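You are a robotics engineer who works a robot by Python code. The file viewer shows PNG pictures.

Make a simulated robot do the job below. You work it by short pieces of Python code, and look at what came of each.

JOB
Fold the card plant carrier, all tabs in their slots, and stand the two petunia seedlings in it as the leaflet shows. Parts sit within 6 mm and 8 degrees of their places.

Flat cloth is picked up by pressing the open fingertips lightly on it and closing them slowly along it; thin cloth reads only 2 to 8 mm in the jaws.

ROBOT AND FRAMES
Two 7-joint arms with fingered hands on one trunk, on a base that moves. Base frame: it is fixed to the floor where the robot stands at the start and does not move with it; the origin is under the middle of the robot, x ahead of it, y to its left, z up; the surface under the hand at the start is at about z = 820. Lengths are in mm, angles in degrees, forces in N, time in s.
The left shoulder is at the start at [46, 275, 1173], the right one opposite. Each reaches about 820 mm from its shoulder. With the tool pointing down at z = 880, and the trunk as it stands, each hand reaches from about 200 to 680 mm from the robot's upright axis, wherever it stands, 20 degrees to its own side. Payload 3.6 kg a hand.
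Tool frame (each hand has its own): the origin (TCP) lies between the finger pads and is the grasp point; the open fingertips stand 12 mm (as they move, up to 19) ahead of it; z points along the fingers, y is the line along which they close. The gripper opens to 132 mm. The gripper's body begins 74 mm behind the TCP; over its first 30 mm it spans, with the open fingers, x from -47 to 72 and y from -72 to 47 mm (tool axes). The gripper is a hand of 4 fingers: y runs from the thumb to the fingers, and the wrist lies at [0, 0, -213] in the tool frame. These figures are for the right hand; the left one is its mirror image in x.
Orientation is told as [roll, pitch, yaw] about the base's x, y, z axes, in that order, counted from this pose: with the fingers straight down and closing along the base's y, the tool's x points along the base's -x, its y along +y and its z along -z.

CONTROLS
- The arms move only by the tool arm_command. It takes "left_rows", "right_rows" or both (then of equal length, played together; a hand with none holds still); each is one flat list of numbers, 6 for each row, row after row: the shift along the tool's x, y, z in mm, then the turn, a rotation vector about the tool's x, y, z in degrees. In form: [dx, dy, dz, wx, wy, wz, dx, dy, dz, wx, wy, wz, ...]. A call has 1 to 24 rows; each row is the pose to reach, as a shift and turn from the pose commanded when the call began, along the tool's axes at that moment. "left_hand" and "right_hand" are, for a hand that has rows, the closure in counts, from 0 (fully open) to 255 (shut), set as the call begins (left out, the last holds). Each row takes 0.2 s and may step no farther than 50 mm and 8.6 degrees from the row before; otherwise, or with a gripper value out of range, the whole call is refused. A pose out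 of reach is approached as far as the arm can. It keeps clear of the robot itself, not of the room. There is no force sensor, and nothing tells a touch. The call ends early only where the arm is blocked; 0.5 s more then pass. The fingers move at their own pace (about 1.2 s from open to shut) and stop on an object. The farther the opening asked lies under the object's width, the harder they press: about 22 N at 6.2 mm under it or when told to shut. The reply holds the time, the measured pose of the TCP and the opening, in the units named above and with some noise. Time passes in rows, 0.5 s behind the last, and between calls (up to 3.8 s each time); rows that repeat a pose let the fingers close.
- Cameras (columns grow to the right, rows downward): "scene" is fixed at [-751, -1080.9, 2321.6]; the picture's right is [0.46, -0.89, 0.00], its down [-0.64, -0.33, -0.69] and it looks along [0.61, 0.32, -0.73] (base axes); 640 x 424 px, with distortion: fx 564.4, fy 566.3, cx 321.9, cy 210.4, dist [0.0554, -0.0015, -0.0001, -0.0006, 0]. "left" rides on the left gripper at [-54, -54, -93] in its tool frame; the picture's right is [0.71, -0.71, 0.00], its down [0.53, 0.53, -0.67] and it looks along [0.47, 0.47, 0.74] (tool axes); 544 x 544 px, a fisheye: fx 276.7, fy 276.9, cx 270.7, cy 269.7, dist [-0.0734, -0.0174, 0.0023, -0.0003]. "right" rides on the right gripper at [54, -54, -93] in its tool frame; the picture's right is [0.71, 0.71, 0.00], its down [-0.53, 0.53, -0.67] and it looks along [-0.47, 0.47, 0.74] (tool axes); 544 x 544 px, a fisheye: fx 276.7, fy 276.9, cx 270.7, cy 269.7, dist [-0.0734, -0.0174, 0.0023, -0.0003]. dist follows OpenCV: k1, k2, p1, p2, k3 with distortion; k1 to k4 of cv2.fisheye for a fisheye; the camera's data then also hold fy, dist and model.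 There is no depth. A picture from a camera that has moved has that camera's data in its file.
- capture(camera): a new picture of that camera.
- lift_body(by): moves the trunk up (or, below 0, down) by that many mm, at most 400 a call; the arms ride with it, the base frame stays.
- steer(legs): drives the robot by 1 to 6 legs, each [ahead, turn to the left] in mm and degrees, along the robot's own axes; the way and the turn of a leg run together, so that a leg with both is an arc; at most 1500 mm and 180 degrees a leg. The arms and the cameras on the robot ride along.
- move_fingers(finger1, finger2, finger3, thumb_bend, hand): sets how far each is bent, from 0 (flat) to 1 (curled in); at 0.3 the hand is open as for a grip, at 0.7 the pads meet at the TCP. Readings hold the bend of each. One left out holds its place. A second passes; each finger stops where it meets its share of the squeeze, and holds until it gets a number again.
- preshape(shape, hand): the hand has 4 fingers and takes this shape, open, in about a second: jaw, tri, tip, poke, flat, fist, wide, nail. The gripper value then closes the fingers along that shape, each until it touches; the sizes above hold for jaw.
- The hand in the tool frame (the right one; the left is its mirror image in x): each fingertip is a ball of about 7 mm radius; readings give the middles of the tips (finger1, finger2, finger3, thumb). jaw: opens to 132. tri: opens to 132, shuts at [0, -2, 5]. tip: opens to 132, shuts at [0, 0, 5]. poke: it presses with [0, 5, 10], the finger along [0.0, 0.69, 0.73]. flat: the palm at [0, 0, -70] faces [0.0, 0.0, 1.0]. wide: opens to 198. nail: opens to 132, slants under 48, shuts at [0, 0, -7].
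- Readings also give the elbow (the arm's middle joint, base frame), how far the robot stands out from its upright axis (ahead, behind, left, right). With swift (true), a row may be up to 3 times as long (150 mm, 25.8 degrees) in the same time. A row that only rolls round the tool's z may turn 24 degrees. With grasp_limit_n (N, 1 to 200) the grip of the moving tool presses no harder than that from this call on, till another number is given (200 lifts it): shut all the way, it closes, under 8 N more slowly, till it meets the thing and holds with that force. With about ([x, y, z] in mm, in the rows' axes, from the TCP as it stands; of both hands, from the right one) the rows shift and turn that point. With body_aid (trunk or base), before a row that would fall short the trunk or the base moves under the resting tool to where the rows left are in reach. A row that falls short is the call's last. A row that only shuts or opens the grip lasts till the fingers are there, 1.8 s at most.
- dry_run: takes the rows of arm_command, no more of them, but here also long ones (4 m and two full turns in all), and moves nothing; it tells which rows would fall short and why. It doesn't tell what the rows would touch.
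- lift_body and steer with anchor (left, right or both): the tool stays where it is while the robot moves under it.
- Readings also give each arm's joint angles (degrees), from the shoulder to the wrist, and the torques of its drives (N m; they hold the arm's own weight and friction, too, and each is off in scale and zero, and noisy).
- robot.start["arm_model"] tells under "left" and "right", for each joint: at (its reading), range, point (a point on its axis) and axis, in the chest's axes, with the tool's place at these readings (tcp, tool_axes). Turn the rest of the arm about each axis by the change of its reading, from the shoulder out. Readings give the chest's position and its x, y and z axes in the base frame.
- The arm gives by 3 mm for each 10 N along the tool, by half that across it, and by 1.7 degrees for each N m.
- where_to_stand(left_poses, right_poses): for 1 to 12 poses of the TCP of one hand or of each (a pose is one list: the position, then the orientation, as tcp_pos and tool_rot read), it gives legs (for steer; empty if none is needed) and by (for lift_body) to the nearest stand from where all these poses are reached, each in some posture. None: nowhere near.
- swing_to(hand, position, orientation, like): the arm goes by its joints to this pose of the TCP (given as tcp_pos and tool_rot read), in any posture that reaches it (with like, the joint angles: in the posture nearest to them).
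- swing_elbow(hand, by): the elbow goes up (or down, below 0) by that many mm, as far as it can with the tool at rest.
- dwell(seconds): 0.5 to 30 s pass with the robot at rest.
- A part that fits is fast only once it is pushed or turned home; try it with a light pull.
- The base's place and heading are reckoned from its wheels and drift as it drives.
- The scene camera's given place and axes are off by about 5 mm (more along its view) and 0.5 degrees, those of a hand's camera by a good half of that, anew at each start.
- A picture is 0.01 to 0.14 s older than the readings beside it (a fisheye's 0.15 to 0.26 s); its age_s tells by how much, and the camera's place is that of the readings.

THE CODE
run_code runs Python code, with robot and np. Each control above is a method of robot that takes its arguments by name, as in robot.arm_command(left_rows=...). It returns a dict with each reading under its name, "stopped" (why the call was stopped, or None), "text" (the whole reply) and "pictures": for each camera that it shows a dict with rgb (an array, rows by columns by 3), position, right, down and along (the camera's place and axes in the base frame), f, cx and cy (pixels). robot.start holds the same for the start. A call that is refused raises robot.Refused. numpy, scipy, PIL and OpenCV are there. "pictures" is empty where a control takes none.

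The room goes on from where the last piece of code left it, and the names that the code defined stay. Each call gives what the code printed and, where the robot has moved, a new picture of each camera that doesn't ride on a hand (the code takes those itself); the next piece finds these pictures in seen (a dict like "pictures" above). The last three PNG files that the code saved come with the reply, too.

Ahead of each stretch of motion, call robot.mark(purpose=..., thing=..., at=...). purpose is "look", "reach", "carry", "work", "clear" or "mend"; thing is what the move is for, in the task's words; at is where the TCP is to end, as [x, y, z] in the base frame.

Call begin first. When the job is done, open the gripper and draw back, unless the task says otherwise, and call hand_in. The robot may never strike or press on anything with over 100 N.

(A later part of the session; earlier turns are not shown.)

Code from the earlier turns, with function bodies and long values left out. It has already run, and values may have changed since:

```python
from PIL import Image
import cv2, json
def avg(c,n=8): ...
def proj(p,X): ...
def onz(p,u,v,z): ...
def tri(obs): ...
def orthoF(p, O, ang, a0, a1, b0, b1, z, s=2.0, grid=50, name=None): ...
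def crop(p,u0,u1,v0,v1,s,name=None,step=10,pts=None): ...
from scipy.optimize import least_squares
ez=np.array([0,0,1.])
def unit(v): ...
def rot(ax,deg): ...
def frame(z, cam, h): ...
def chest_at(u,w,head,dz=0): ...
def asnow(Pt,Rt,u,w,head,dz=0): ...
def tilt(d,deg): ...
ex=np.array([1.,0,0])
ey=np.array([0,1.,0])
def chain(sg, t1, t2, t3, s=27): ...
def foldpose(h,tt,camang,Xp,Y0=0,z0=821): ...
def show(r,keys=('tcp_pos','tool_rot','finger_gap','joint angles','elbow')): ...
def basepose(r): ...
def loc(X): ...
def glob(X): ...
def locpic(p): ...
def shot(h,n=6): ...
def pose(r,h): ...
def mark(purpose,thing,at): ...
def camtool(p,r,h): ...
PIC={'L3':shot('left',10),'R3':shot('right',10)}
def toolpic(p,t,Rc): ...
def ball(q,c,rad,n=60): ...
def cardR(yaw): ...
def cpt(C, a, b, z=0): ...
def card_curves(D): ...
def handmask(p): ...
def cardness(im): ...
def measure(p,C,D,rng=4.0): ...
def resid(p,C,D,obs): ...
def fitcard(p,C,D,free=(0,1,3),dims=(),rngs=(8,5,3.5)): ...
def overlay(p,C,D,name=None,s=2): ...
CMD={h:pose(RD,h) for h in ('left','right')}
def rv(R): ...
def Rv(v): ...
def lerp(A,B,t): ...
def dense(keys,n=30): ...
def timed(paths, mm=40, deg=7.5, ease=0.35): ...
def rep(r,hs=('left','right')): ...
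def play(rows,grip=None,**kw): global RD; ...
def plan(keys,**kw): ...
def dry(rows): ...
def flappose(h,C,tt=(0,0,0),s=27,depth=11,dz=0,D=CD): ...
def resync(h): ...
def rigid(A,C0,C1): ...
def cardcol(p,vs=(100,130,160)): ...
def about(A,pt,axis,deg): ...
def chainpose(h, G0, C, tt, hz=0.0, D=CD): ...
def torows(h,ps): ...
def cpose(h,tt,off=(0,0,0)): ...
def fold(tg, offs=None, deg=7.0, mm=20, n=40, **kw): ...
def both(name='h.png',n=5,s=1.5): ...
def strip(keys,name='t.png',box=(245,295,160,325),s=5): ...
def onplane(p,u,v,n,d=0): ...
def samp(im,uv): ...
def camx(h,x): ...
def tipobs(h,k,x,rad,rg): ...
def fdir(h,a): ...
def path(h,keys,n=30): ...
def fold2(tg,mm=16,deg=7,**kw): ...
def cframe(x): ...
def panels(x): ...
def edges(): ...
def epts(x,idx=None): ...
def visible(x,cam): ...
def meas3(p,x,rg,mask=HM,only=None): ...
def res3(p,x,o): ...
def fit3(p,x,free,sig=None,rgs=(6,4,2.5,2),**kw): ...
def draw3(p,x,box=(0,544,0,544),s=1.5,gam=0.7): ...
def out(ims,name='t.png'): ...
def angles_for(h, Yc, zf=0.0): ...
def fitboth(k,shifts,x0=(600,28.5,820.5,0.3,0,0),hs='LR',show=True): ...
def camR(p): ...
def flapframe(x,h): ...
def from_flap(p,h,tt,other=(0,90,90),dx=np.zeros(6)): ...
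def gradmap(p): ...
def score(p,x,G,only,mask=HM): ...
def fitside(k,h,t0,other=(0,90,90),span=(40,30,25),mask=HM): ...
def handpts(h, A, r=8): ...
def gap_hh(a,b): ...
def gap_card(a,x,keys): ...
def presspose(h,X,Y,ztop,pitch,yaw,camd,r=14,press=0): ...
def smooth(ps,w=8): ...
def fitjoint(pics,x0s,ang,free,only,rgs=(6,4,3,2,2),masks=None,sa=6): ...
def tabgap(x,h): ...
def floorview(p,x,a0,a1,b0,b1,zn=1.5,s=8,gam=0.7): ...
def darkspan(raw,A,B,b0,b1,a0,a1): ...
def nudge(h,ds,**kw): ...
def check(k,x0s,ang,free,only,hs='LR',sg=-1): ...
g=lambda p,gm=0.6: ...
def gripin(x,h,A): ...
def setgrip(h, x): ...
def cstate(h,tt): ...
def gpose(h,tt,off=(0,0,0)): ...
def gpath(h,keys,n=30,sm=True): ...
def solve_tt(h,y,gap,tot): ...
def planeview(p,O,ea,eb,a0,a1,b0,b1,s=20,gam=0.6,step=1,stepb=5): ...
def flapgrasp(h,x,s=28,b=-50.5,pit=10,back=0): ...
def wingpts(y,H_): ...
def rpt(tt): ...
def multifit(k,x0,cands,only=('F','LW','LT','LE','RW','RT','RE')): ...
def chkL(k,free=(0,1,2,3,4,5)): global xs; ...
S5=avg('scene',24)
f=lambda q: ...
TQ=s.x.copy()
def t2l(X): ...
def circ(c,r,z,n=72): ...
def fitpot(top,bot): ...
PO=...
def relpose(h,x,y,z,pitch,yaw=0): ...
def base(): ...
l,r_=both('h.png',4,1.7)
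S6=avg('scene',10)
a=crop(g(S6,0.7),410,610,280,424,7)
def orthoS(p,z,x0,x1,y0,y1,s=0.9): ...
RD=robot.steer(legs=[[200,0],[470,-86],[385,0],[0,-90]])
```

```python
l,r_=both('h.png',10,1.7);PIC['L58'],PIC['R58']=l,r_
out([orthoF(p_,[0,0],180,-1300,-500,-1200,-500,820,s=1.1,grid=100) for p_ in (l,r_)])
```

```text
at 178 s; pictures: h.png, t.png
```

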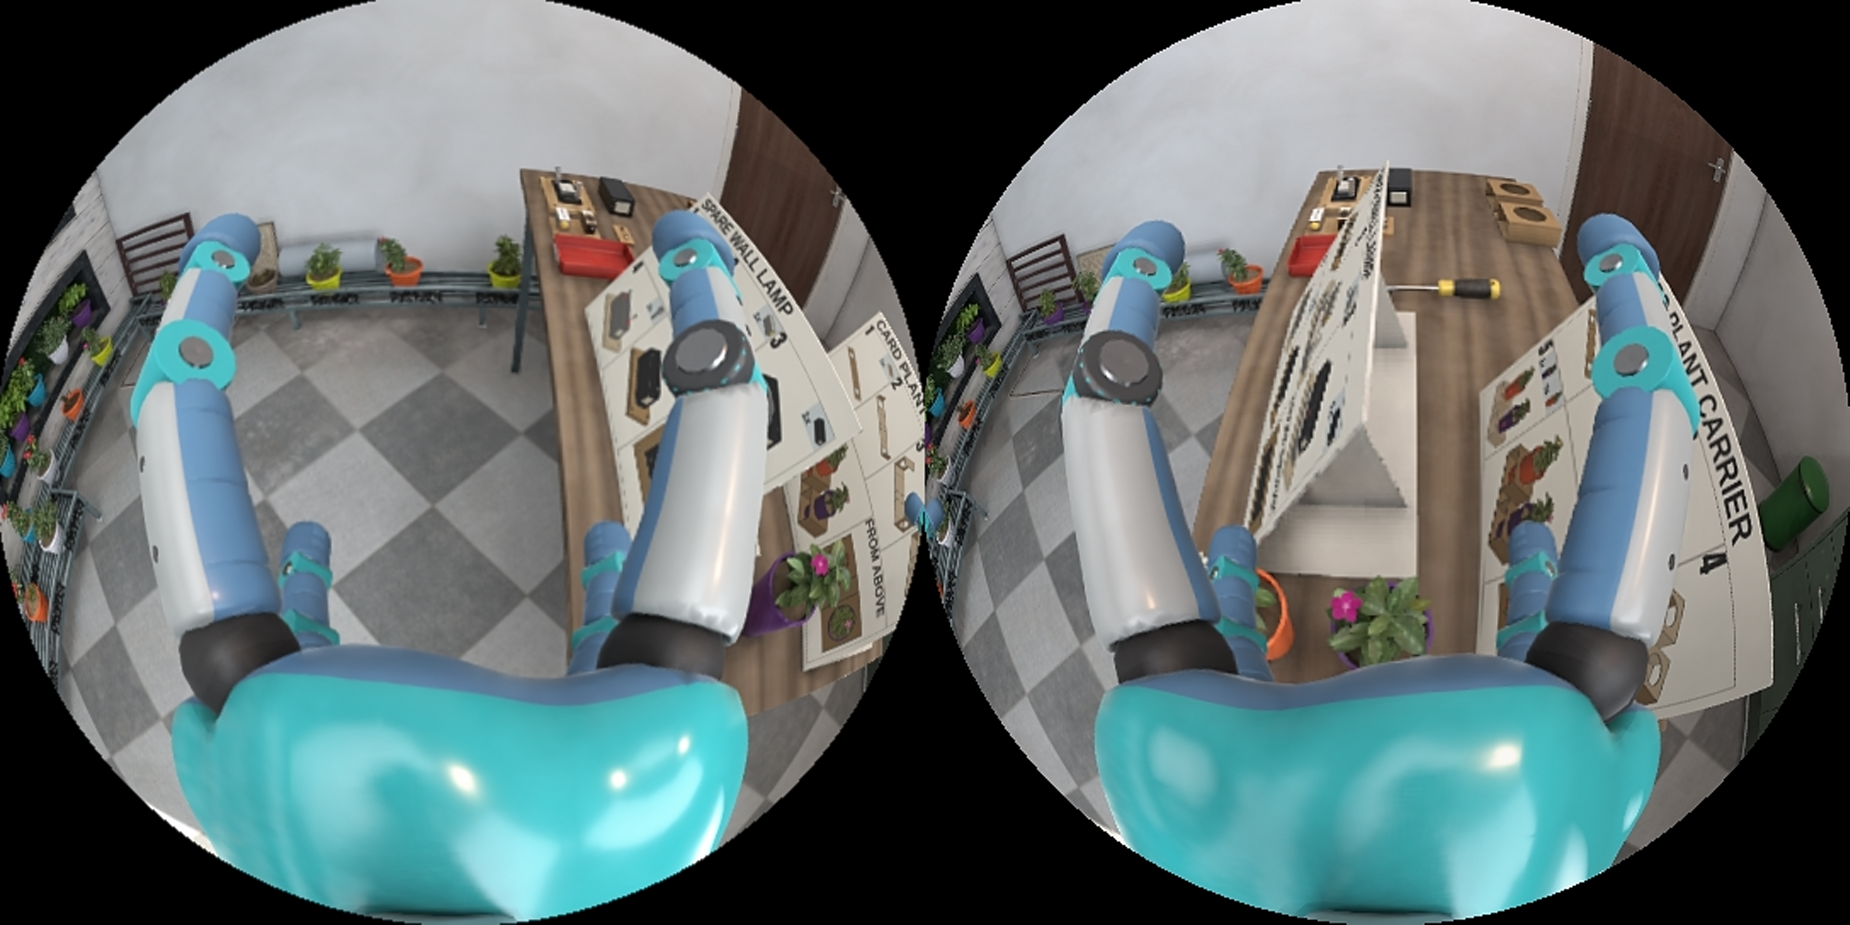

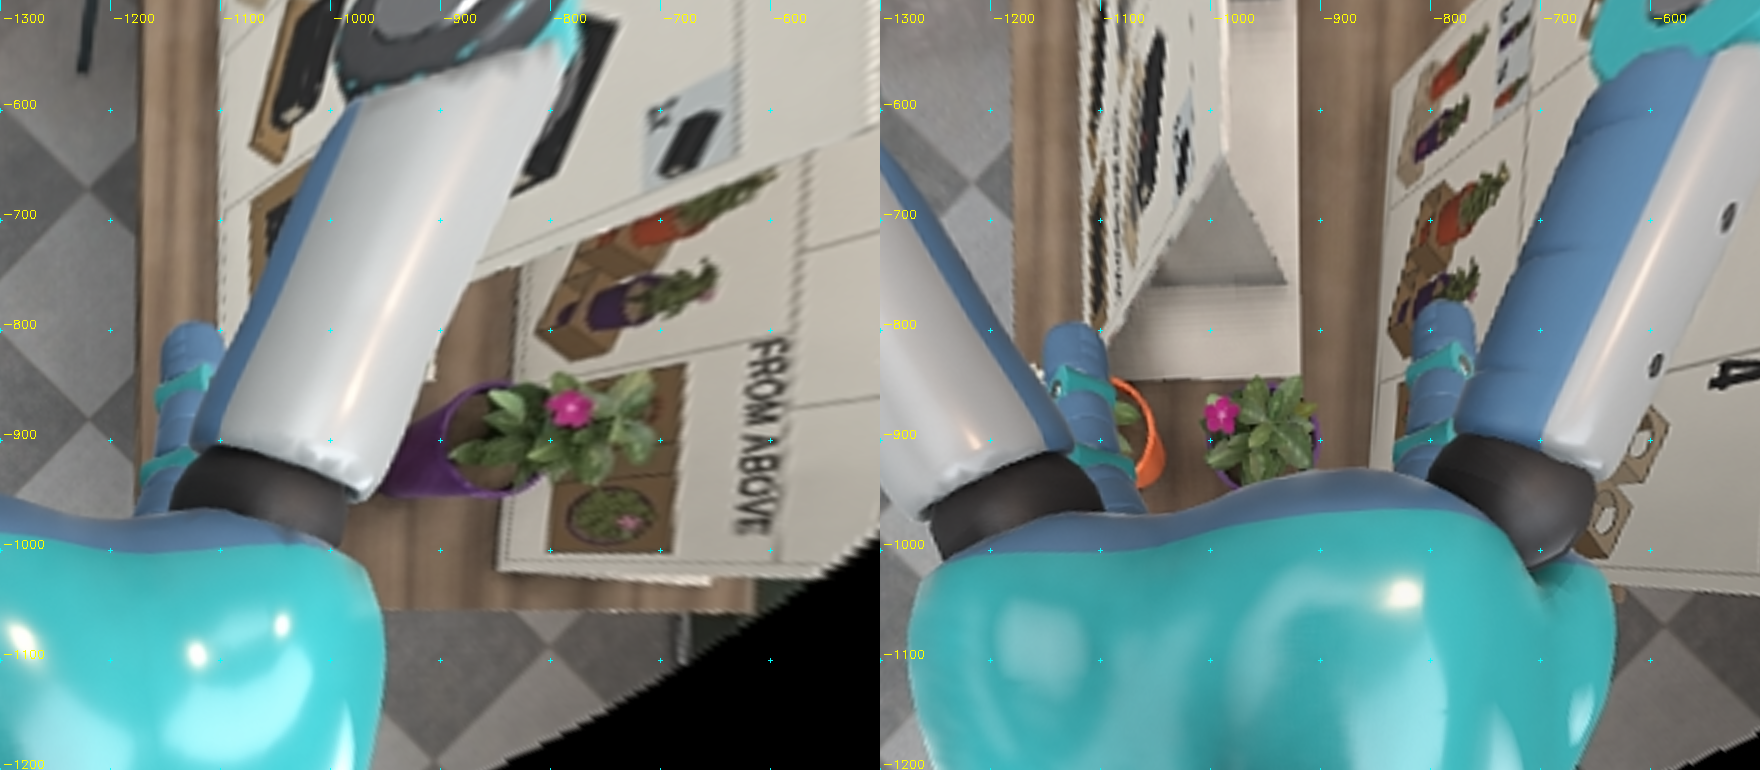

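```python
# leaflet plane in the odometry-local frame
O=np.array([792+76,1015,820.]);up=unit(np.array([-150,0,265.]))
ims=[planeview(p_,O,np.array([0,1.,0]),up,-430,10,-10,320,s=2.1,gam=0.9,step=50,stepb=50) for p_ in (PIC['L58'],PIC['R58'])]
out(ims)
out([crop(PIC['L58'],425,535,300,410,8),crop(PIC['R58'],170,310,315,410,8)[:760].repeat(1,0)] if False else [crop(PIC['L58'],425,535,300,410,7),crop(PIC['R58'],170,310,300,410,7)],'h.png')
```

```text
at 178 s; pictures: t.png, h.png
```

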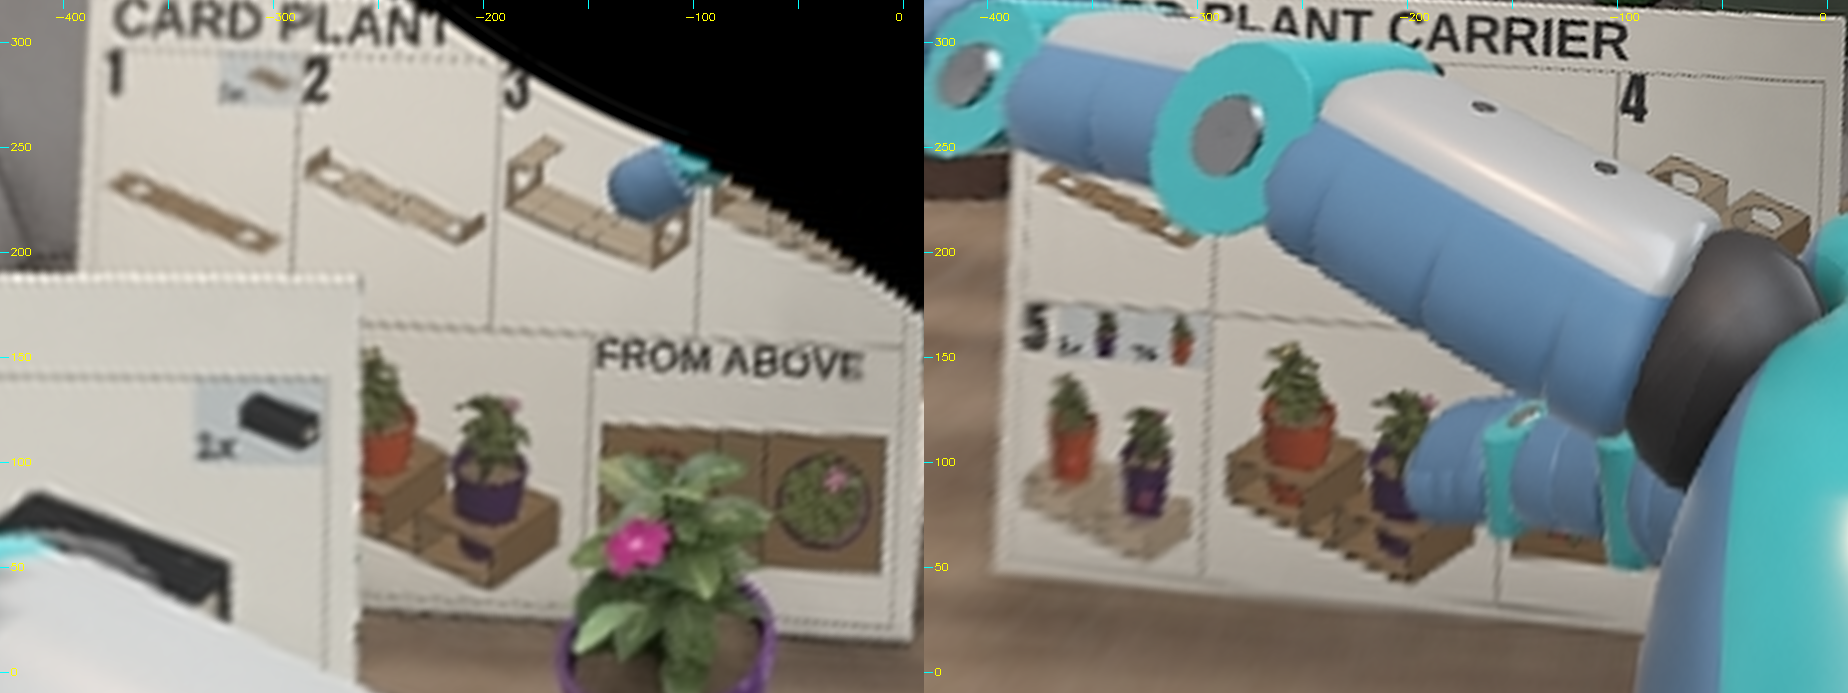

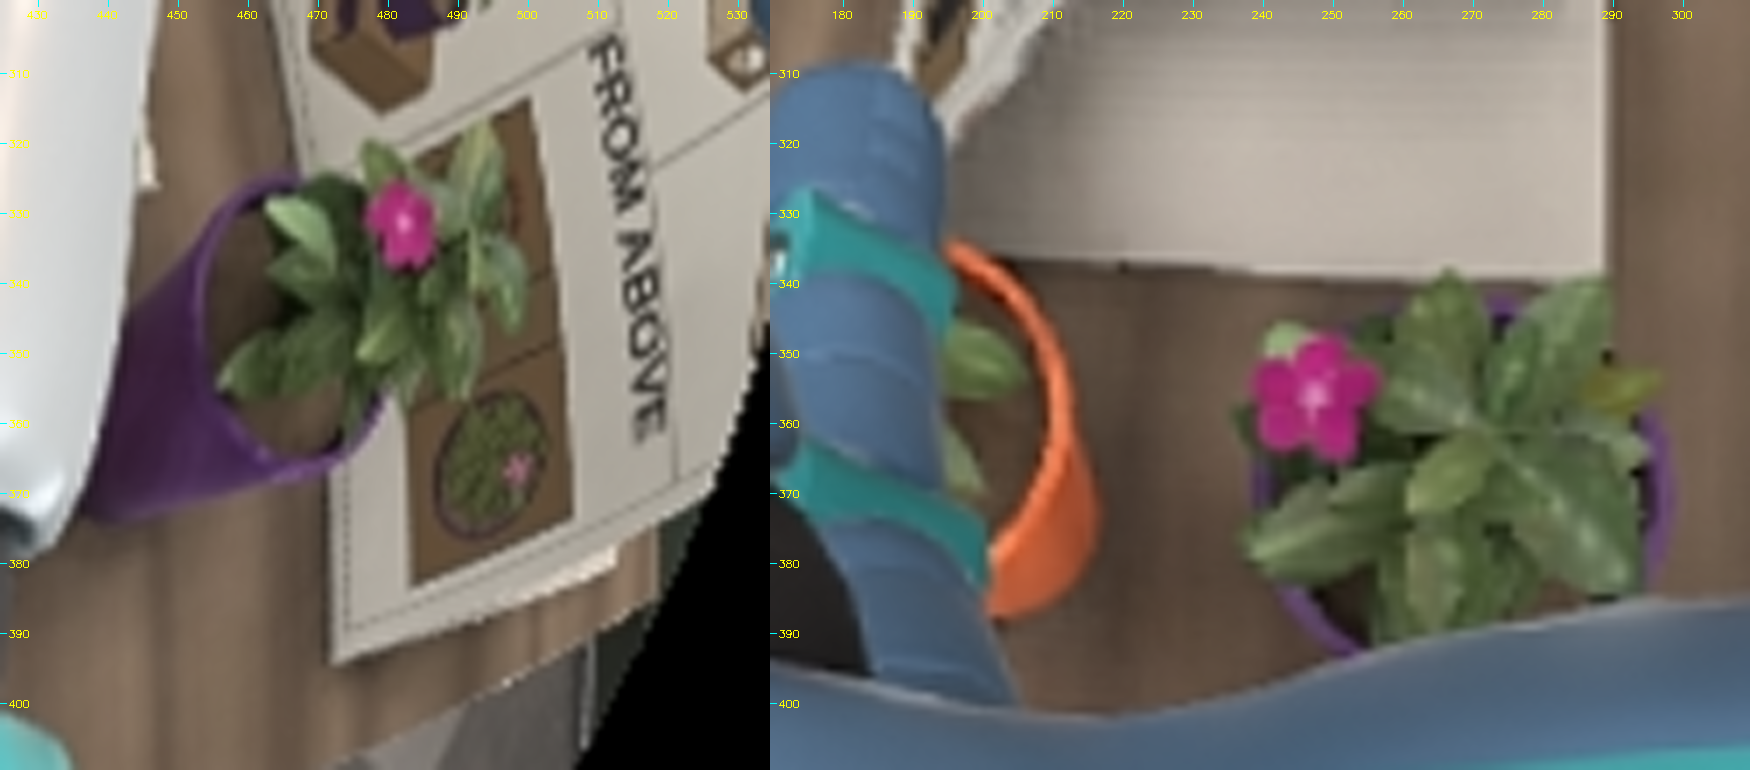

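```python
def fitpot2(obs,c0,fix=(41.4,100,27.3)):
    def f(q):
        r_=[]
        for p_,top,bot in obs:
            a=proj(p_,circ(q[:2],fix[0],820+fix[1],720));b=proj(p_,circ(q[:2],fix[2],820,720))
            r_+=[np.linalg.norm(a-u,axis=1).min() for u in top]+[np.linalg.norm(b-u,axis=1).min() for u in bot]
        return r_
    s=least_squares(f,c0);print(s.x,np.round(s.fun,1));return s.x
pu=fitpot2([(PIC['L58'],[(452,345),(455,331.5),(464,324.5),(468,368),(456,361.5),(478,360)],[]),(PIC['R58'],[(298.5,369),(238.5,368),(246,387),(274,342)],[])],[957,920])
po=fitpot2([(PIC['R58'],[(212.5,360),(209,345),(198,334.5),(208,374)],[(216.5,373),(212,383.5),(203,387.8)])],[1075,915])
fl,e=tri([(PIC['L58'],482.3,331.5),(PIC['R58'],247.6,356)]);print('pink flower',fl,e,fl[:2]-pu)
_,Q5=orthoS(S5,820,0,10,0,10)
O=np.array([792,1009,820.]);up=unit(np.array([-150,0,265.]))
a=planeview(Q5,O,np.array([0,1.,0]),up,-170,0,20,150,s=6,gam=0.8,step=10,stepb=10)
O=np.array([792+76,1015,820.]);b=planeview(PIC['L58'],O,np.array([0,1.,0]),up,-110,0,20,150,s=6,gam=0.8,step=10,stepb=10)
out([a,b])
out([crop(g(S5,0.8),345,395,305,365,8,pts=proj(S5,np.array([[*PO[:2],z_] for z_ in range(920,1021,20)])))],'h.png')
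for z_ in (970,985,1000): print(z_,(onz(Q5,366,318.3,z_)-t2l(np.r_[PO[:2],0]))[:2])
```

```text
[946.42 924.93] [2.5 2.1 0.2 0.6 0.9 1.4 2.5 1.7 1.2 1.5]
[1068.55  916.49] [0.2 0.1 0.1 0.1 0.2 0.1 0.1]
pink flower [970.88 927.09 998.14] [array([-0. , -0.9]), array([-0. ,  1.2])] [24.46  2.15]
970 [ -1.34 -22.4 ]
985 [  5.92 -15.93]
1000 [13.19 -9.46]
at 178 s; pictures: t.png, h.png
```

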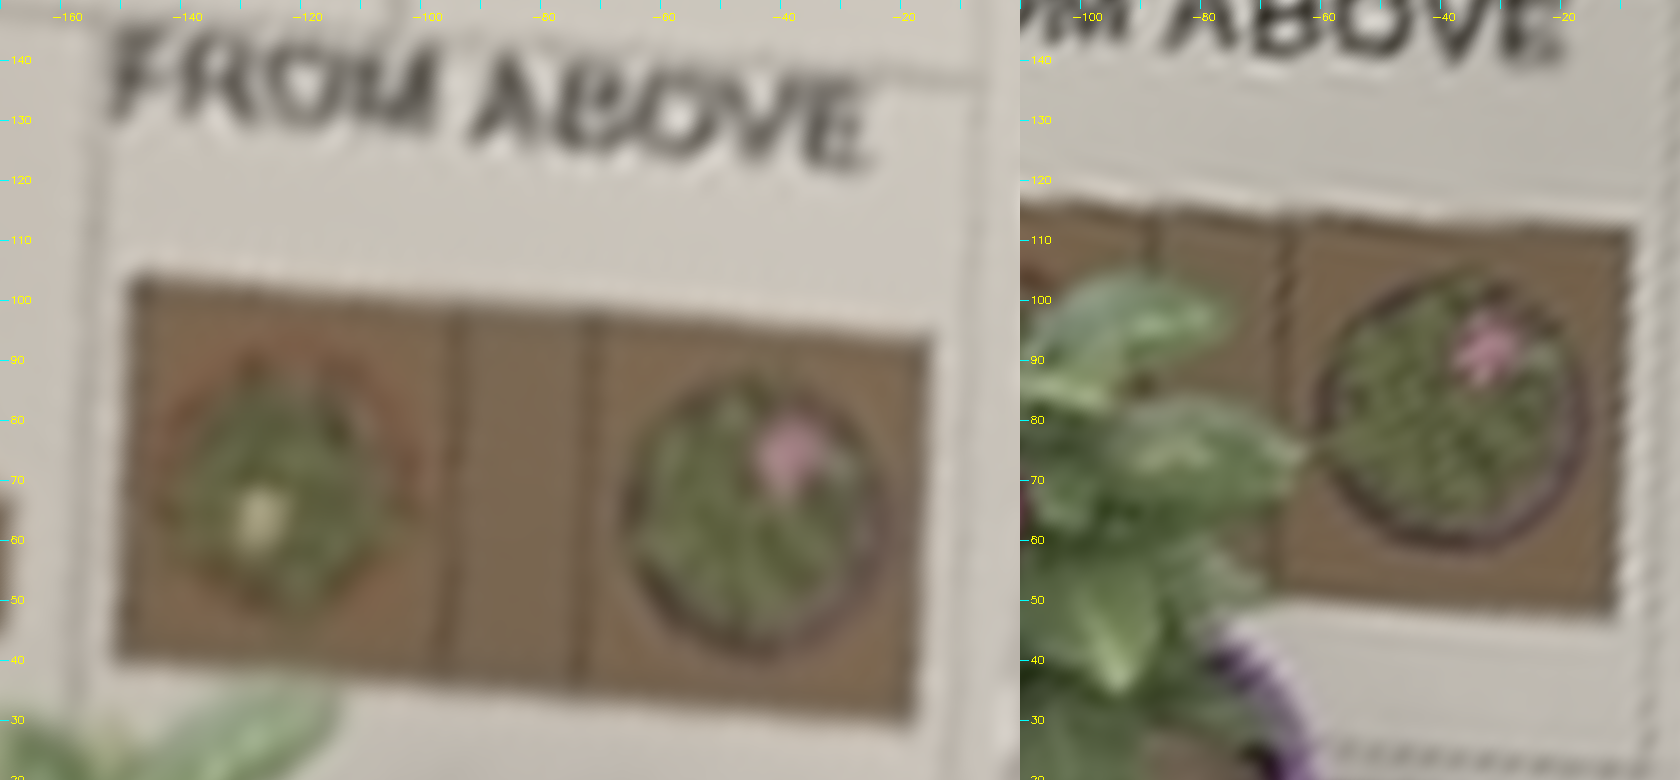

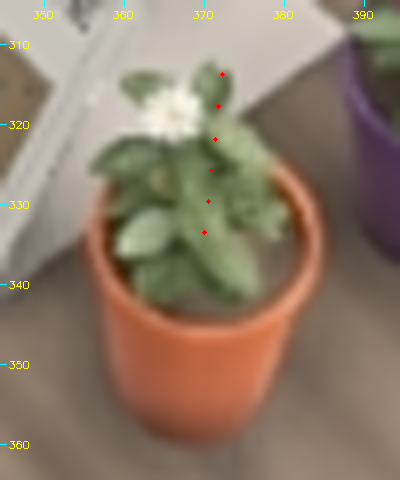

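```python
HC=78
def potgrasp(h,xy,yaw,zb=820,pitch=10,back=0,up=0):
    R_=frame(rot(ez,yaw)@rot(ey,pitch)@ex,ez,h);z=R_[:,2];u=unit(ez-z*z[2])
    return np.r_[xy,zb+HC+up]-2*z+43*u-back*(rot(ez,yaw)@ex),R_
def gap_pot(hp,xy,zb=820):
    C,r_=hp;d=np.linalg.norm(C[:,:2]-xy,axis=1);hh=C[:,2]-zb
    zz=np.linspace(0,100,51);rr=27.3+12.2*zz/100;rr[-3:]=41.5
    pot=(np.sqrt(np.clip(d[:,None]-rr,0,None)**2+(hh[:,None]-zz)**2).min(1)-r_).min()
    plant=(np.sqrt(np.clip(d-42,0,None)**2+np.clip(np.maximum(105-hh,hh-180),0,None)**2)-r_).min()
    return round(pot,1),round(plant,1)
hd=base()[2]
G=potgrasp('right',po,hd+3);Gp=potgrasp('right',po,hd+3,back=75,up=12)
print(G[0],Gp[0],gap_pot(handpts('right',G,73),po),gap_pot(handpts('right',G,61),po),gap_pot(handpts('right',G,73),pu))
A=CMD['right'];M=(np.r_[0.5*(A[0][0]+Gp[0][0])+25,Gp[0][1]+5,1100],lerp(A,Gp,0.5)[1])
rows=timed({'right':smooth(dense([A,M,Gp],30),14)},mm=42,deg=7);print(len(rows['right']));dry(rows)
for a in rows['right']: hp=handpts('right',a,73);print(a[0].round(0),gap_pot(hp,po),gap_pot(hp,pu),round(hp[0][:,1].min()),round(hp[0][:,0].min()))
```

```text
[1069.07  911.02  940.69] [1062.01  985.68  952.69] (np.float64(7.6), np.float64(-2.7)) (np.float64(-1.6), np.float64(-7.2)) (np.float64(26.0), np.float64(24.2))
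9
every row is in reach
right fingertips at the last pose, as now bent (base frame): [[96.0, -768.0, 1000.0], [89.0, -784.0, 898.0], [-6.0, -745.0, 898.0], [2.0, -728.0, 999.0]]
[ 954.  942. 1183.] (np.float64(205.9), np.float64(127.1)) (np.float64(203.3), np.float64(123.4)) 923 902
[ 972.  954. 1163.] (np.float64(185.1), np.float64(106.1)) (np.float64(183.2), np.float64(103.2)) 935 920
[ 996.  969. 1136.] (np.float64(158.6), np.float64(80.2)) (np.float64(156.5), np.float64(76.6)) 950 944
[1017.  981. 1105.] (np.float64(129.7), np.float64(54.8)) (np.float64(127.0), np.float64(49.0)) 962 965
[1033.  987. 1070.] (np.float64(98.6), np.float64(36.1)) (np.float64(95.4), np.float64(28.1)) 968 981
[1044.  988. 1033.] (np.float64(67.6), np.float64(35.9)) (np.float64(63.9), np.float64(29.4)) 970 992
[1053.  987.  995.] (np.float64(43.5), np.float64(37.5)) (np.float64(39.4), np.float64(33.0)) 969 1000
[1059.  986.  966.] (np.float64(39.8), np.float64(28.3)) (np.float64(36.7), np.float64(29.4)) 968 1007
[1062.  986.  953.] (np.float64(43.0), np.float64(26.4)) (np.float64(40.7), np.float64(28.2)) 967 1010
at 178 s; pictures: scene
```

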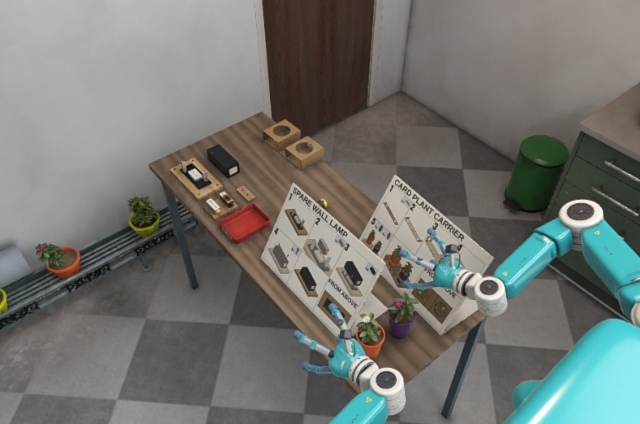

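```python
mark('reach','orange petunia seedling',G[0])
r=play(rows)
l,r_=both('h.png',8,1.7);PIC['L59'],PIC['R59']=l,r_
pts=np.vstack([proj(r_,circ(q,rr,820+z_,48)) for q in (po,pu) for rr,z_ in ((41.4,100),(27.3,0))])
crop(g(r_,0.8),160,520,60,380,4,'t.png',pts=pts,step=20);
```

```text
t 180.4 stopped: None
  right [1061.81  982.    950.1 ] err [-0.2  -3.69 -2.59] [0.27 0.35 0.1 ] gap 130.7 q [  50.   16. -100.   82.  -32.  -84. -107.] elb [ 800. 1192. 1146.]
      tips [[73.3, -0.3, 5.3], [-0.6, 72.5, 5.6], [-73.0, -0.3, 5.0], [0.1, -72.0, 5.5]] tq [12.63, 0.0, 3.4, 2.16, -0.4, -0.39, -0.01]
at 180 s; pictures: scene, h.png, t.png
```

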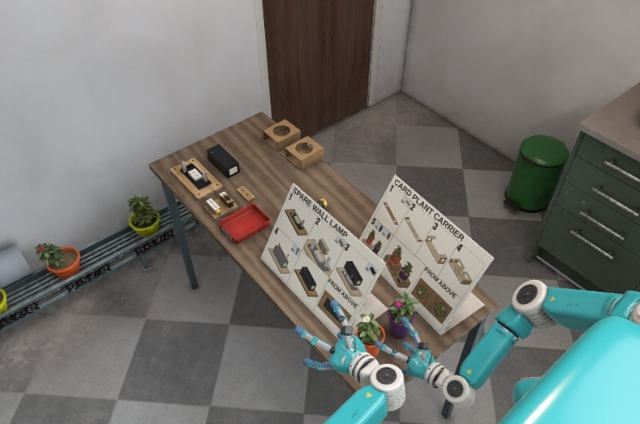

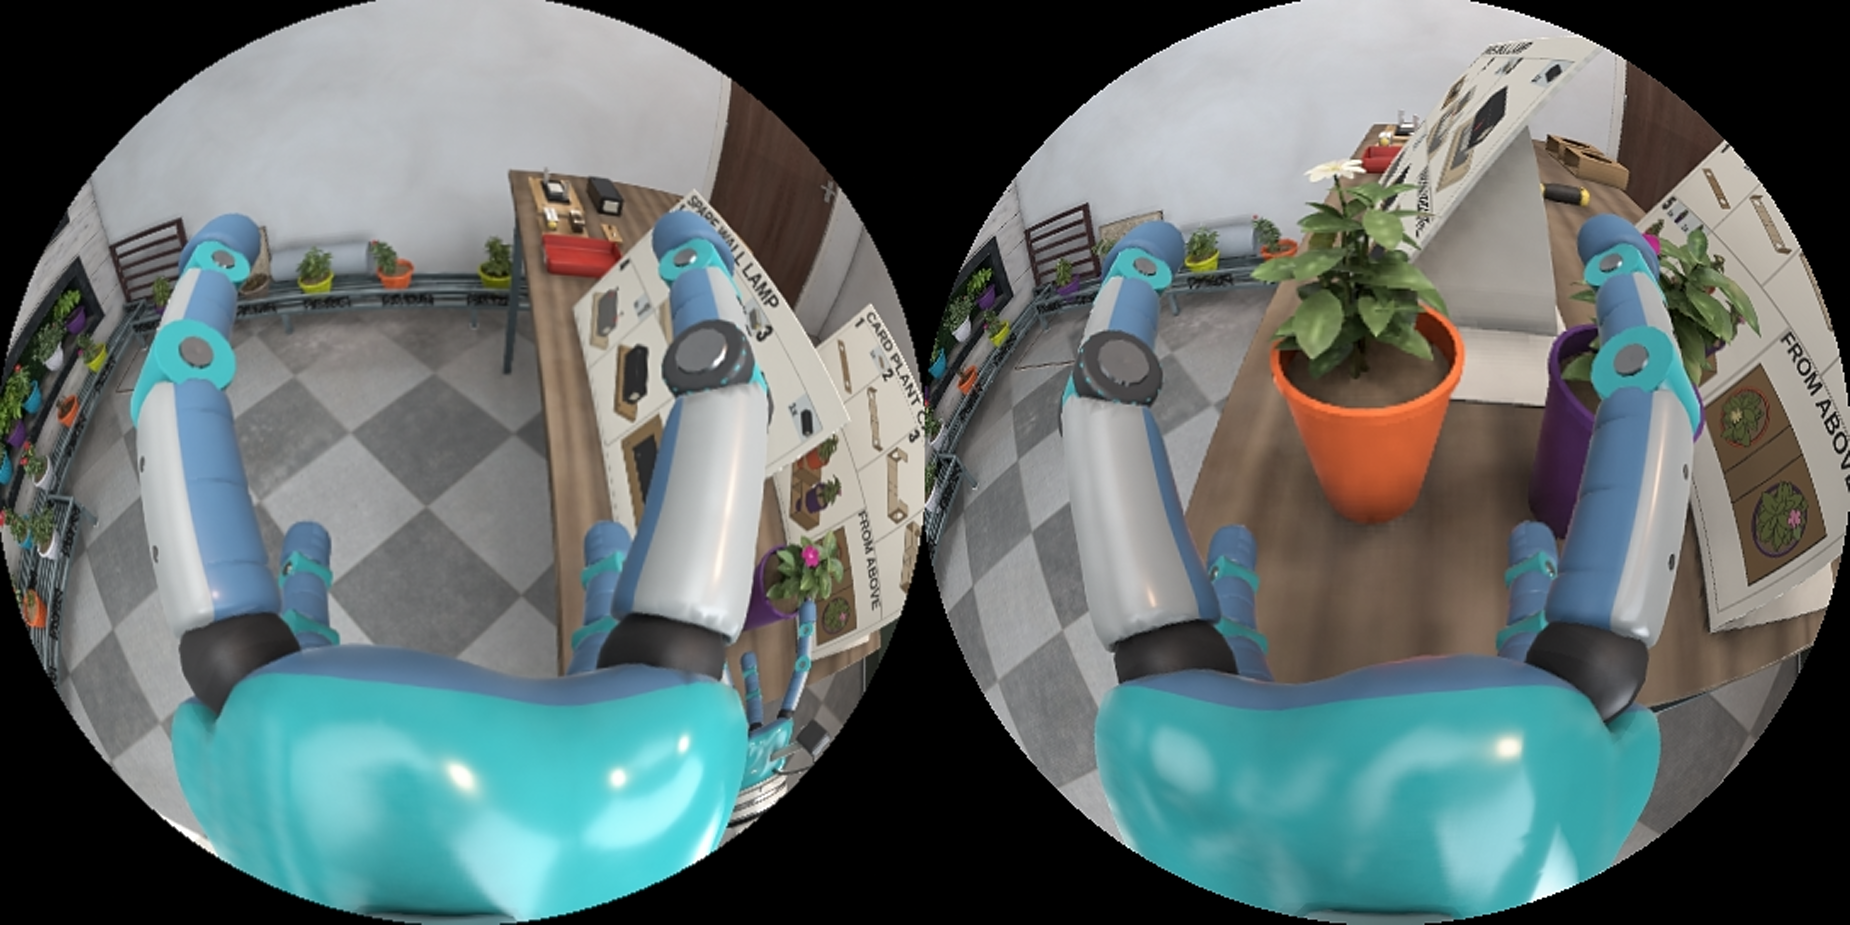

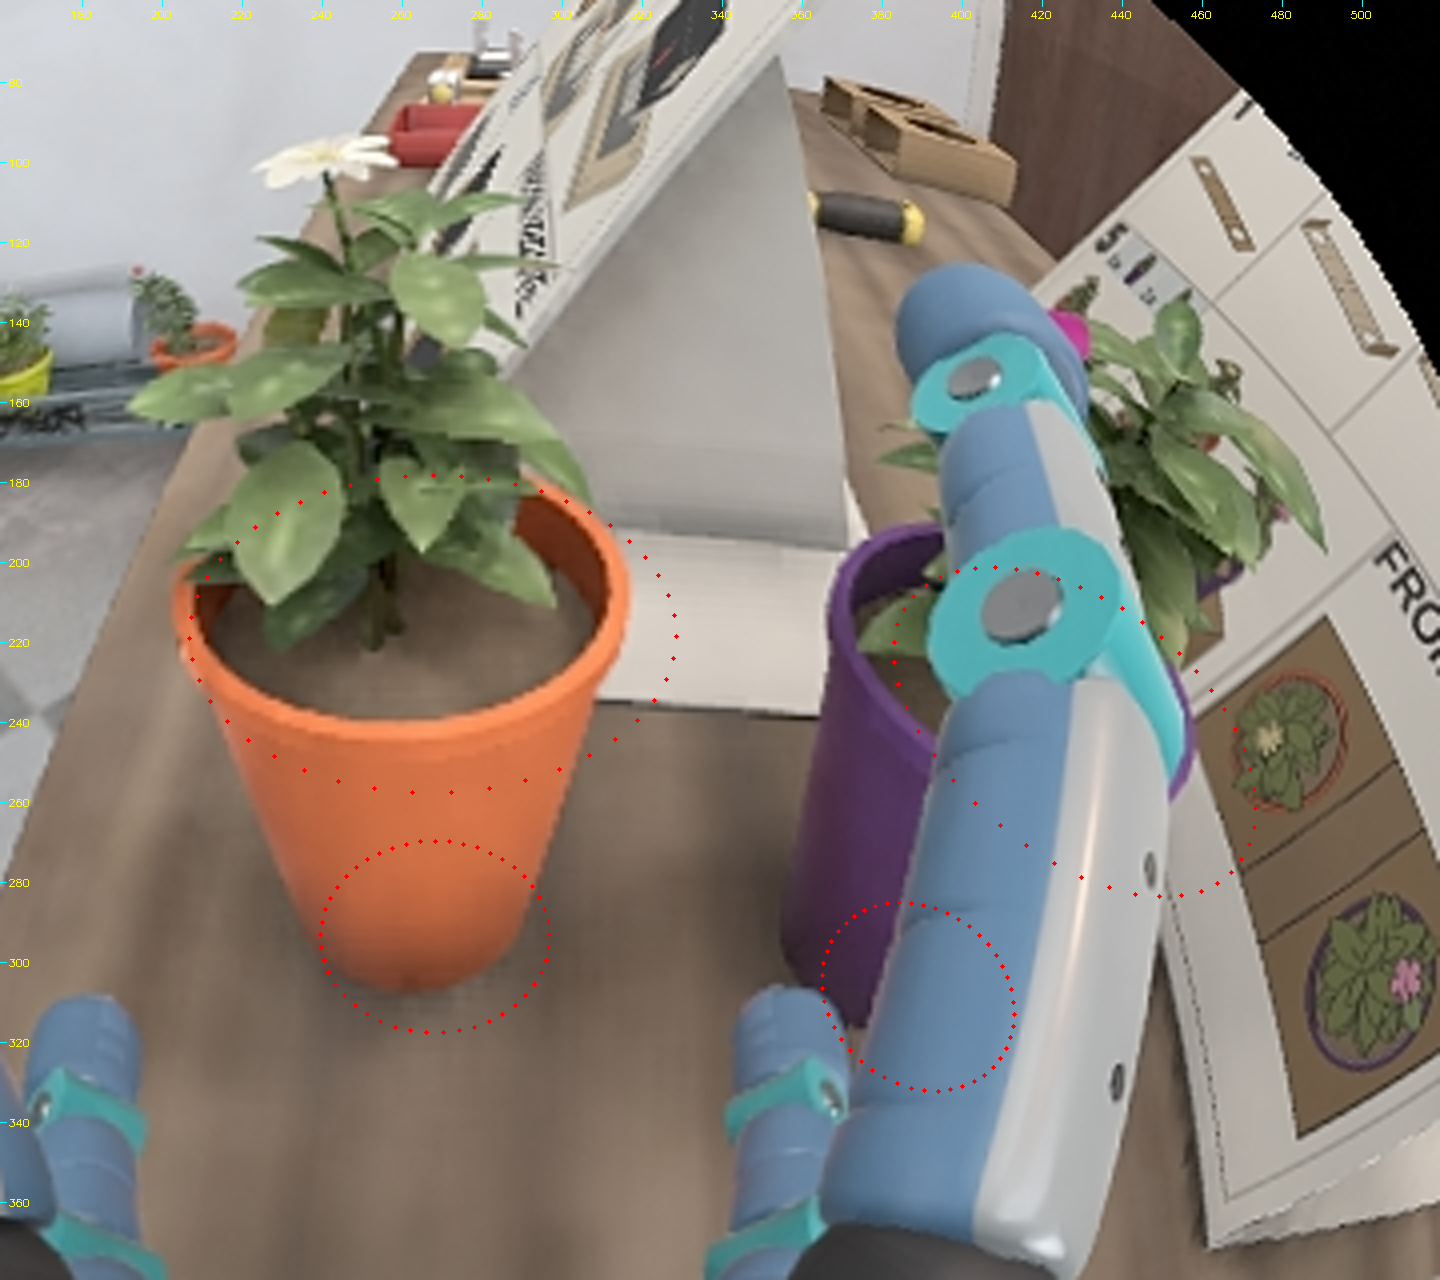

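```python
print(base(),pose(RD,'left')[0],CMD['left'][0],PIC['L58']['position'],PIC['L59']['position'],PIC['L58']['along'],PIC['L59']['along'])
p_=PIC['R59']
def sil(p_,c,r0,r1,H,zb=820):
    # left and right outline of the cone
    o=[]
    for z_ in np.linspace(0,H,60):
        uv=proj(p_,circ(c,r0+(r1-r0)*z_/H,zb+z_,240));o.append(uv)
    return o
def dsil(u,rings):
    return max(cv2.pointPolygonTest(rg.astype(np.float32),(float(u[0]),float(u[1])),True) for rg in rings)
top=[(202.6,211),(317,208),(303,186),(311,195),(206,200)];topfront=[(260,239.8),(230,233.6),(290,234.3),(215,225),(305,226)]
side=[(215,237),(224,258),(233,280),(308.3,235),(301.5,258),(294,281),(263,307.2),(246,302),(281,302.5)]
def f(q):
    a=proj(p_,circ(q[:2],q[2],820+q[3]-1.5,720));b=proj(p_,circ(q[:2],q[2]-4,820+q[3],720));rg=sil(p_,q[:2],q[4],q[5],q[3]-4)
    return [cv2.pointPolygonTest(a.astype(np.float32),u,True) for u in top]+[cv2.pointPolygonTest(b.astype(np.float32),u,True) for u in topfront]+[dsil(u,rg) for u in side]+[0.3*(q[2]-41.4),0.15*(q[3]-100)]
s=least_squares(f,[1072,905,41.4,100,27.3,39],diff_step=1e-4,x_scale=1);print(s.x,np.round(s.fun,1));PF=s.x
po=PF[:2].copy()
pu=fitpot2([(p_,[(366.3,212),(372,197),(390,190.5),(458.3,243),(453,257)],[(355,297),(362,310),(374,316.5)])],[950,915],fix=(PF[2],PF[3]-1.5,PF[4]))
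pts=np.vstack([proj(p_,circ(q,rr,820+z_,48)) for q in (po,pu) for rr,z_ in ((PF[2],PF[3]),(PF[4],0),(PF[4]+(PF[5]-PF[4])*78/(PF[3]-4),78))])
crop(g(p_,0.8),160,520,60,380,4,'t.png',pts=pts,step=20);
```

```text
[1091.64 1479.59  -87.6 ] [1285.19  948.64 1190.5 ] [1286.63  952.12 1192.7 ] [1283.45 1023.08 1290.4 ] [1281.36 1018.69 1288.1 ] [ 0.02 -0.55 -0.83] [ 0.02 -0.55 -0.84]
[1074.58  906.25   40.96   98.6    27.13   38.51] [-1.3  1.1  0.3  1.5 -1.1  0.5  1.1 -0.1 -0.4 -1.1  0.1  0.8  1.  -0.2 -0.8 -0.9  0.1  0.5 -0.6 -0.1 -0.2]
[956.76 909.43] [0.4 0.3 1.  1.6 0.7 0.2 1.1 0.4]
at 180 s; pictures: t.png
```

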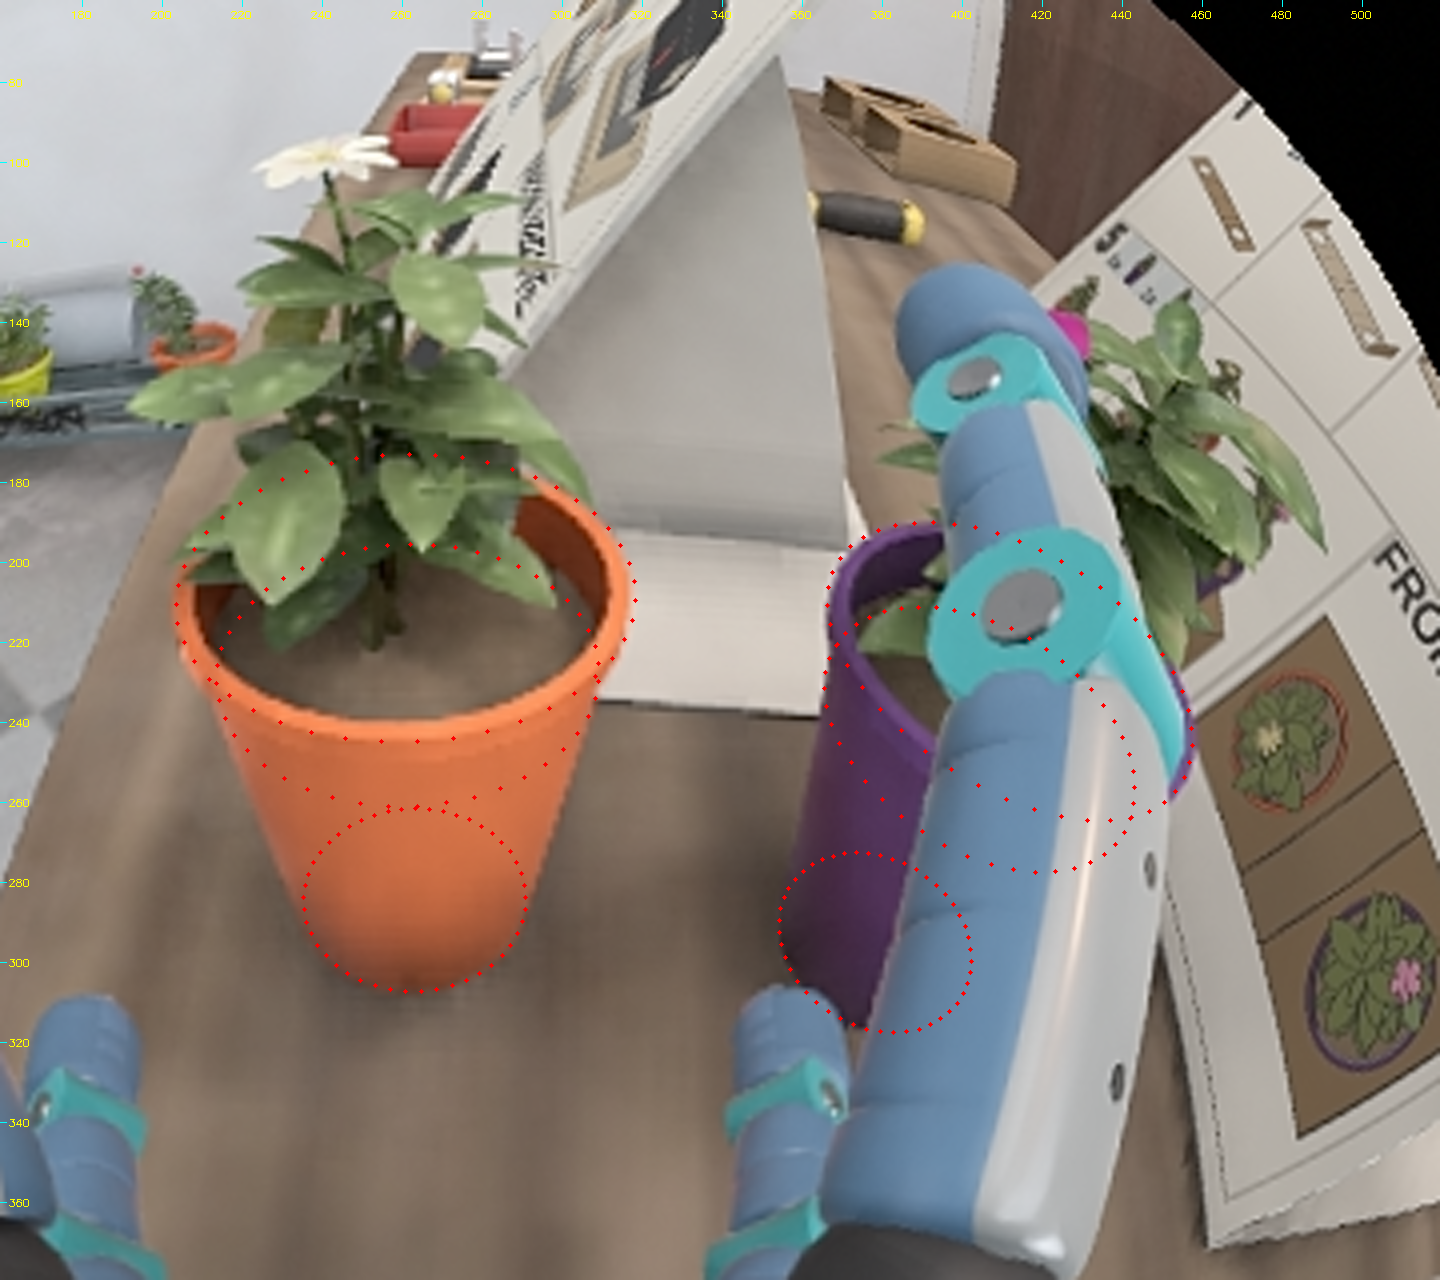

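```python
off=CMD['right'][0]-pose(RD,'right')[0]
G=potgrasp('right',po+[-1,0],hd+3);G=(G[0]+off,G[1]);A=CMD['right']
fw=rot(ez,hd+3)@ex;M=(G[0]-45*fw+[0,0,3],G[1])
rows=timed({'right':smooth(dense([A,M,G],20),8)},mm=24);print([a[0].round(0) for a in rows['right']])
r=play(rows)
p_=shot('right',8);PIC['R60']=p_
pts=np.vstack([proj(p_,circ(po,rr,820+z_,48)) for rr,z_ in ((PF[2],PF[3]),(PF[4],0),(36.5,78))])
out([crop(g(p_,0.8),100,440,100,440,3,pts=pts,step=20),crop(g(shot('left'),0.8),380,544,270,474,5,step=20)])
print(RD['right_bend'])
```

```text
[array([1063.,  979.,  952.]), array([1067.,  965.,  949.]), array([1070.,  946.,  946.]), array([1072.,  926.,  945.]), array([1074.,  911.,  944.]), array([1074.,  904.,  943.])]
t 182.1 stopped: None
  right [1072.75  900.66  941.2 ] err [-1.54 -3.81 -2.09] [0.27 0.35 0.  ] gap 130.7 q [  53.    9.  -97.   61.  -30.  -69. -102.] elb [ 837. 1193. 1156.]
      tips [[73.3, -0.3, 5.3], [-0.6, 72.5, 5.6], [-73.0, -0.3, 5.0], [0.1, -72.0, 5.5]] tq [14.04, -0.26, 2.96, 1.58, -0.38, -0.57, -0.03]
[0.29, 0.3, 0.3, 0.31]
at 182 s; pictures: scene, t.png
```

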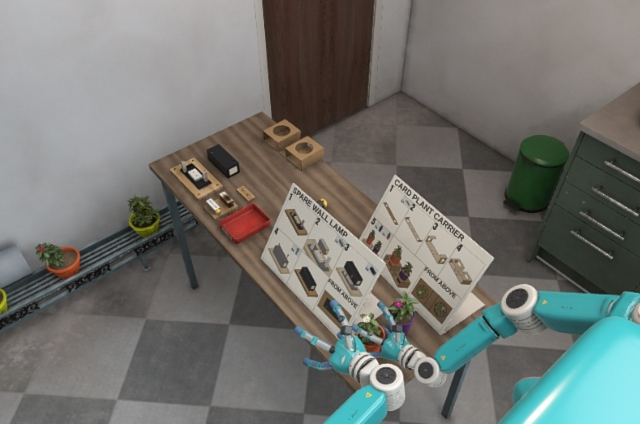

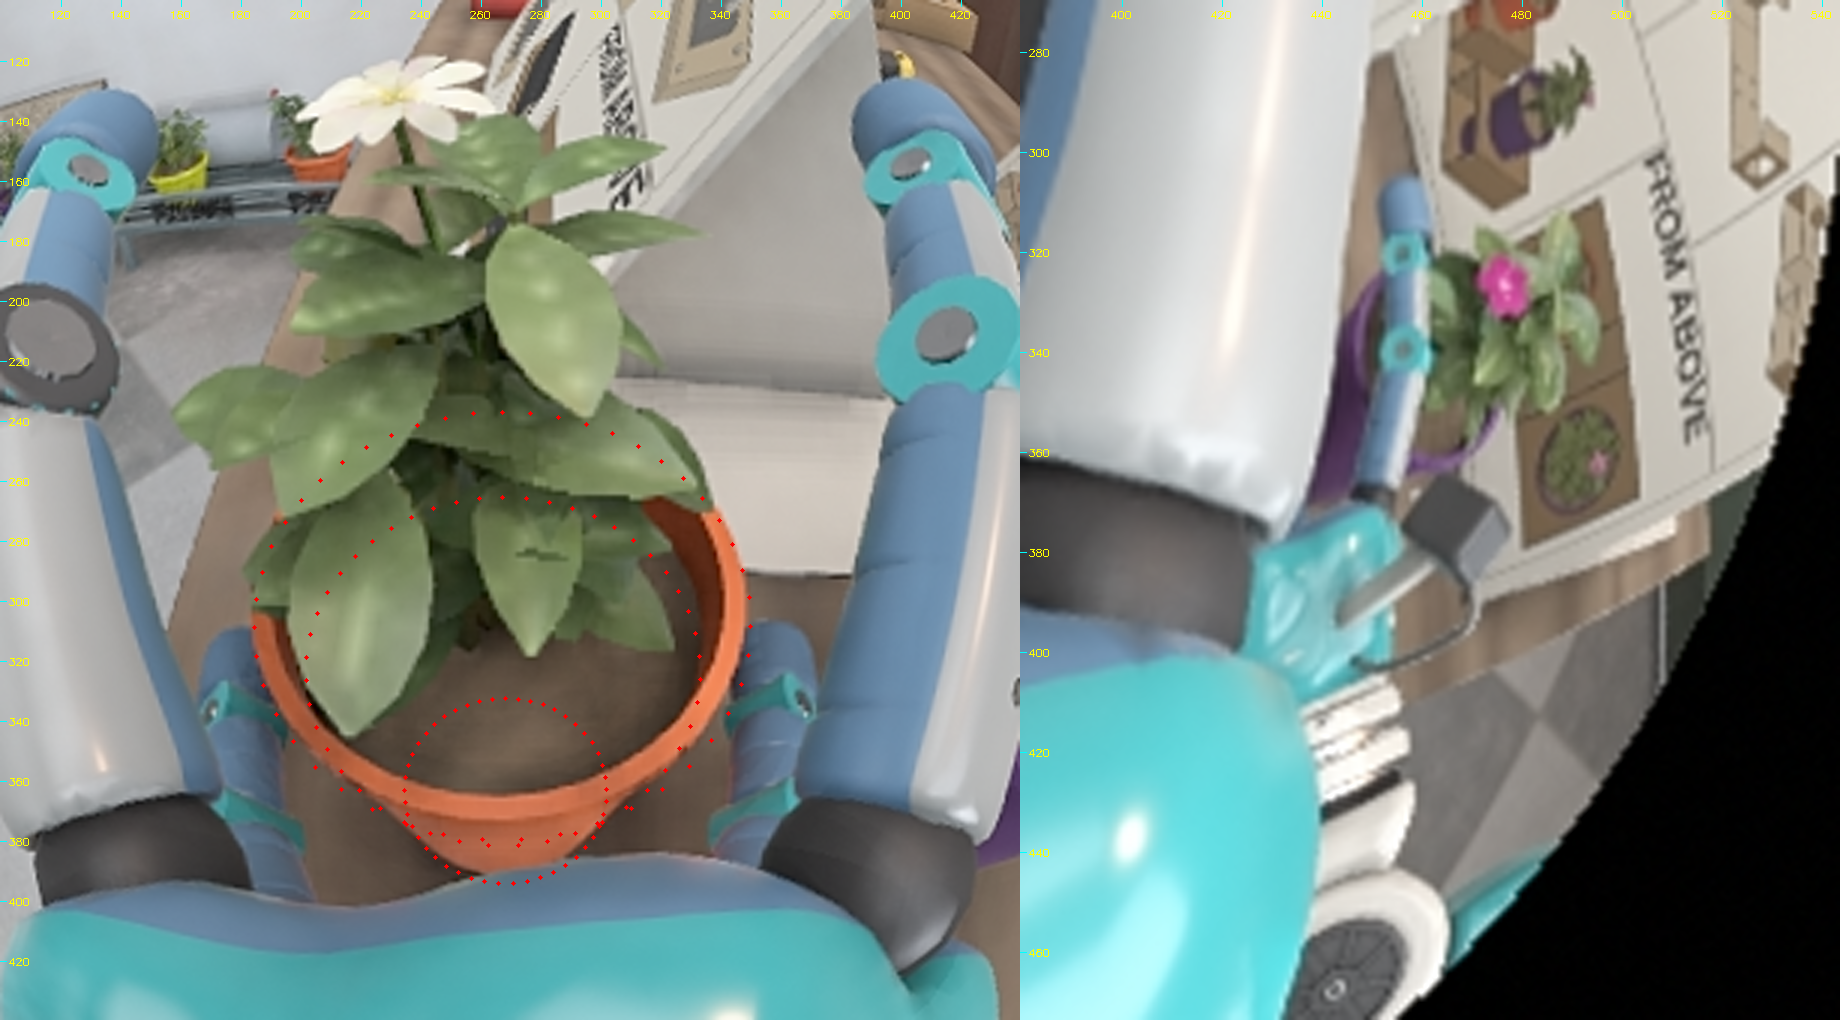

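```python
def cpoly(p_,c,r_,z_): return proj(p_,circ(c,r_,z_,720)).astype(np.float32)
def fitrim(p_,outer,inner,c0,R=41.0):
    # outer: outline of the lip, inner: inner edge of the rim's top at the near side
    def f(q):
        a=cpoly(p_,q[:2],R,q[2]-1.5);b=cpoly(p_,q[:2],R-4,q[2])
        return [cv2.pointPolygonTest(a,(float(u[0]),float(u[1])),True) for u in outer]+[cv2.pointPolygonTest(b,(float(u[0]),float(u[1])),True) for u in inner]
    s=least_squares(f,c0,diff_step=1e-4);print(s.x,np.round(s.fun,1));return s.x
q=fitrim(PIC['R60'],[(183.5,303),(348.3,300),(340,274),(345,285),(187,325),(345,322)],[(267,363.7),(230,357),(305,355.5),(205,340),(328,337)],[1074,903,919])
Am=pose(RD,'right');print('pot axis at grip height in tool',Am[1].T@(np.r_[q[:2],q[2]-21]-Am[0]), 'fwd',(np.r_[q[:2],0]-Am[0])@fw)
```

```text
[1075.49  904.02  920.41] [ 0.1 -0.4  0.4  0.2 -0.1  0.1  1.1  0.3 -0.4 -0.7 -0.6]
pot axis at grip height in tool [-31.77  27.13   4.43] fwd -3.094831522349027
at 182 s; pictures: none, as the robot has not moved
```

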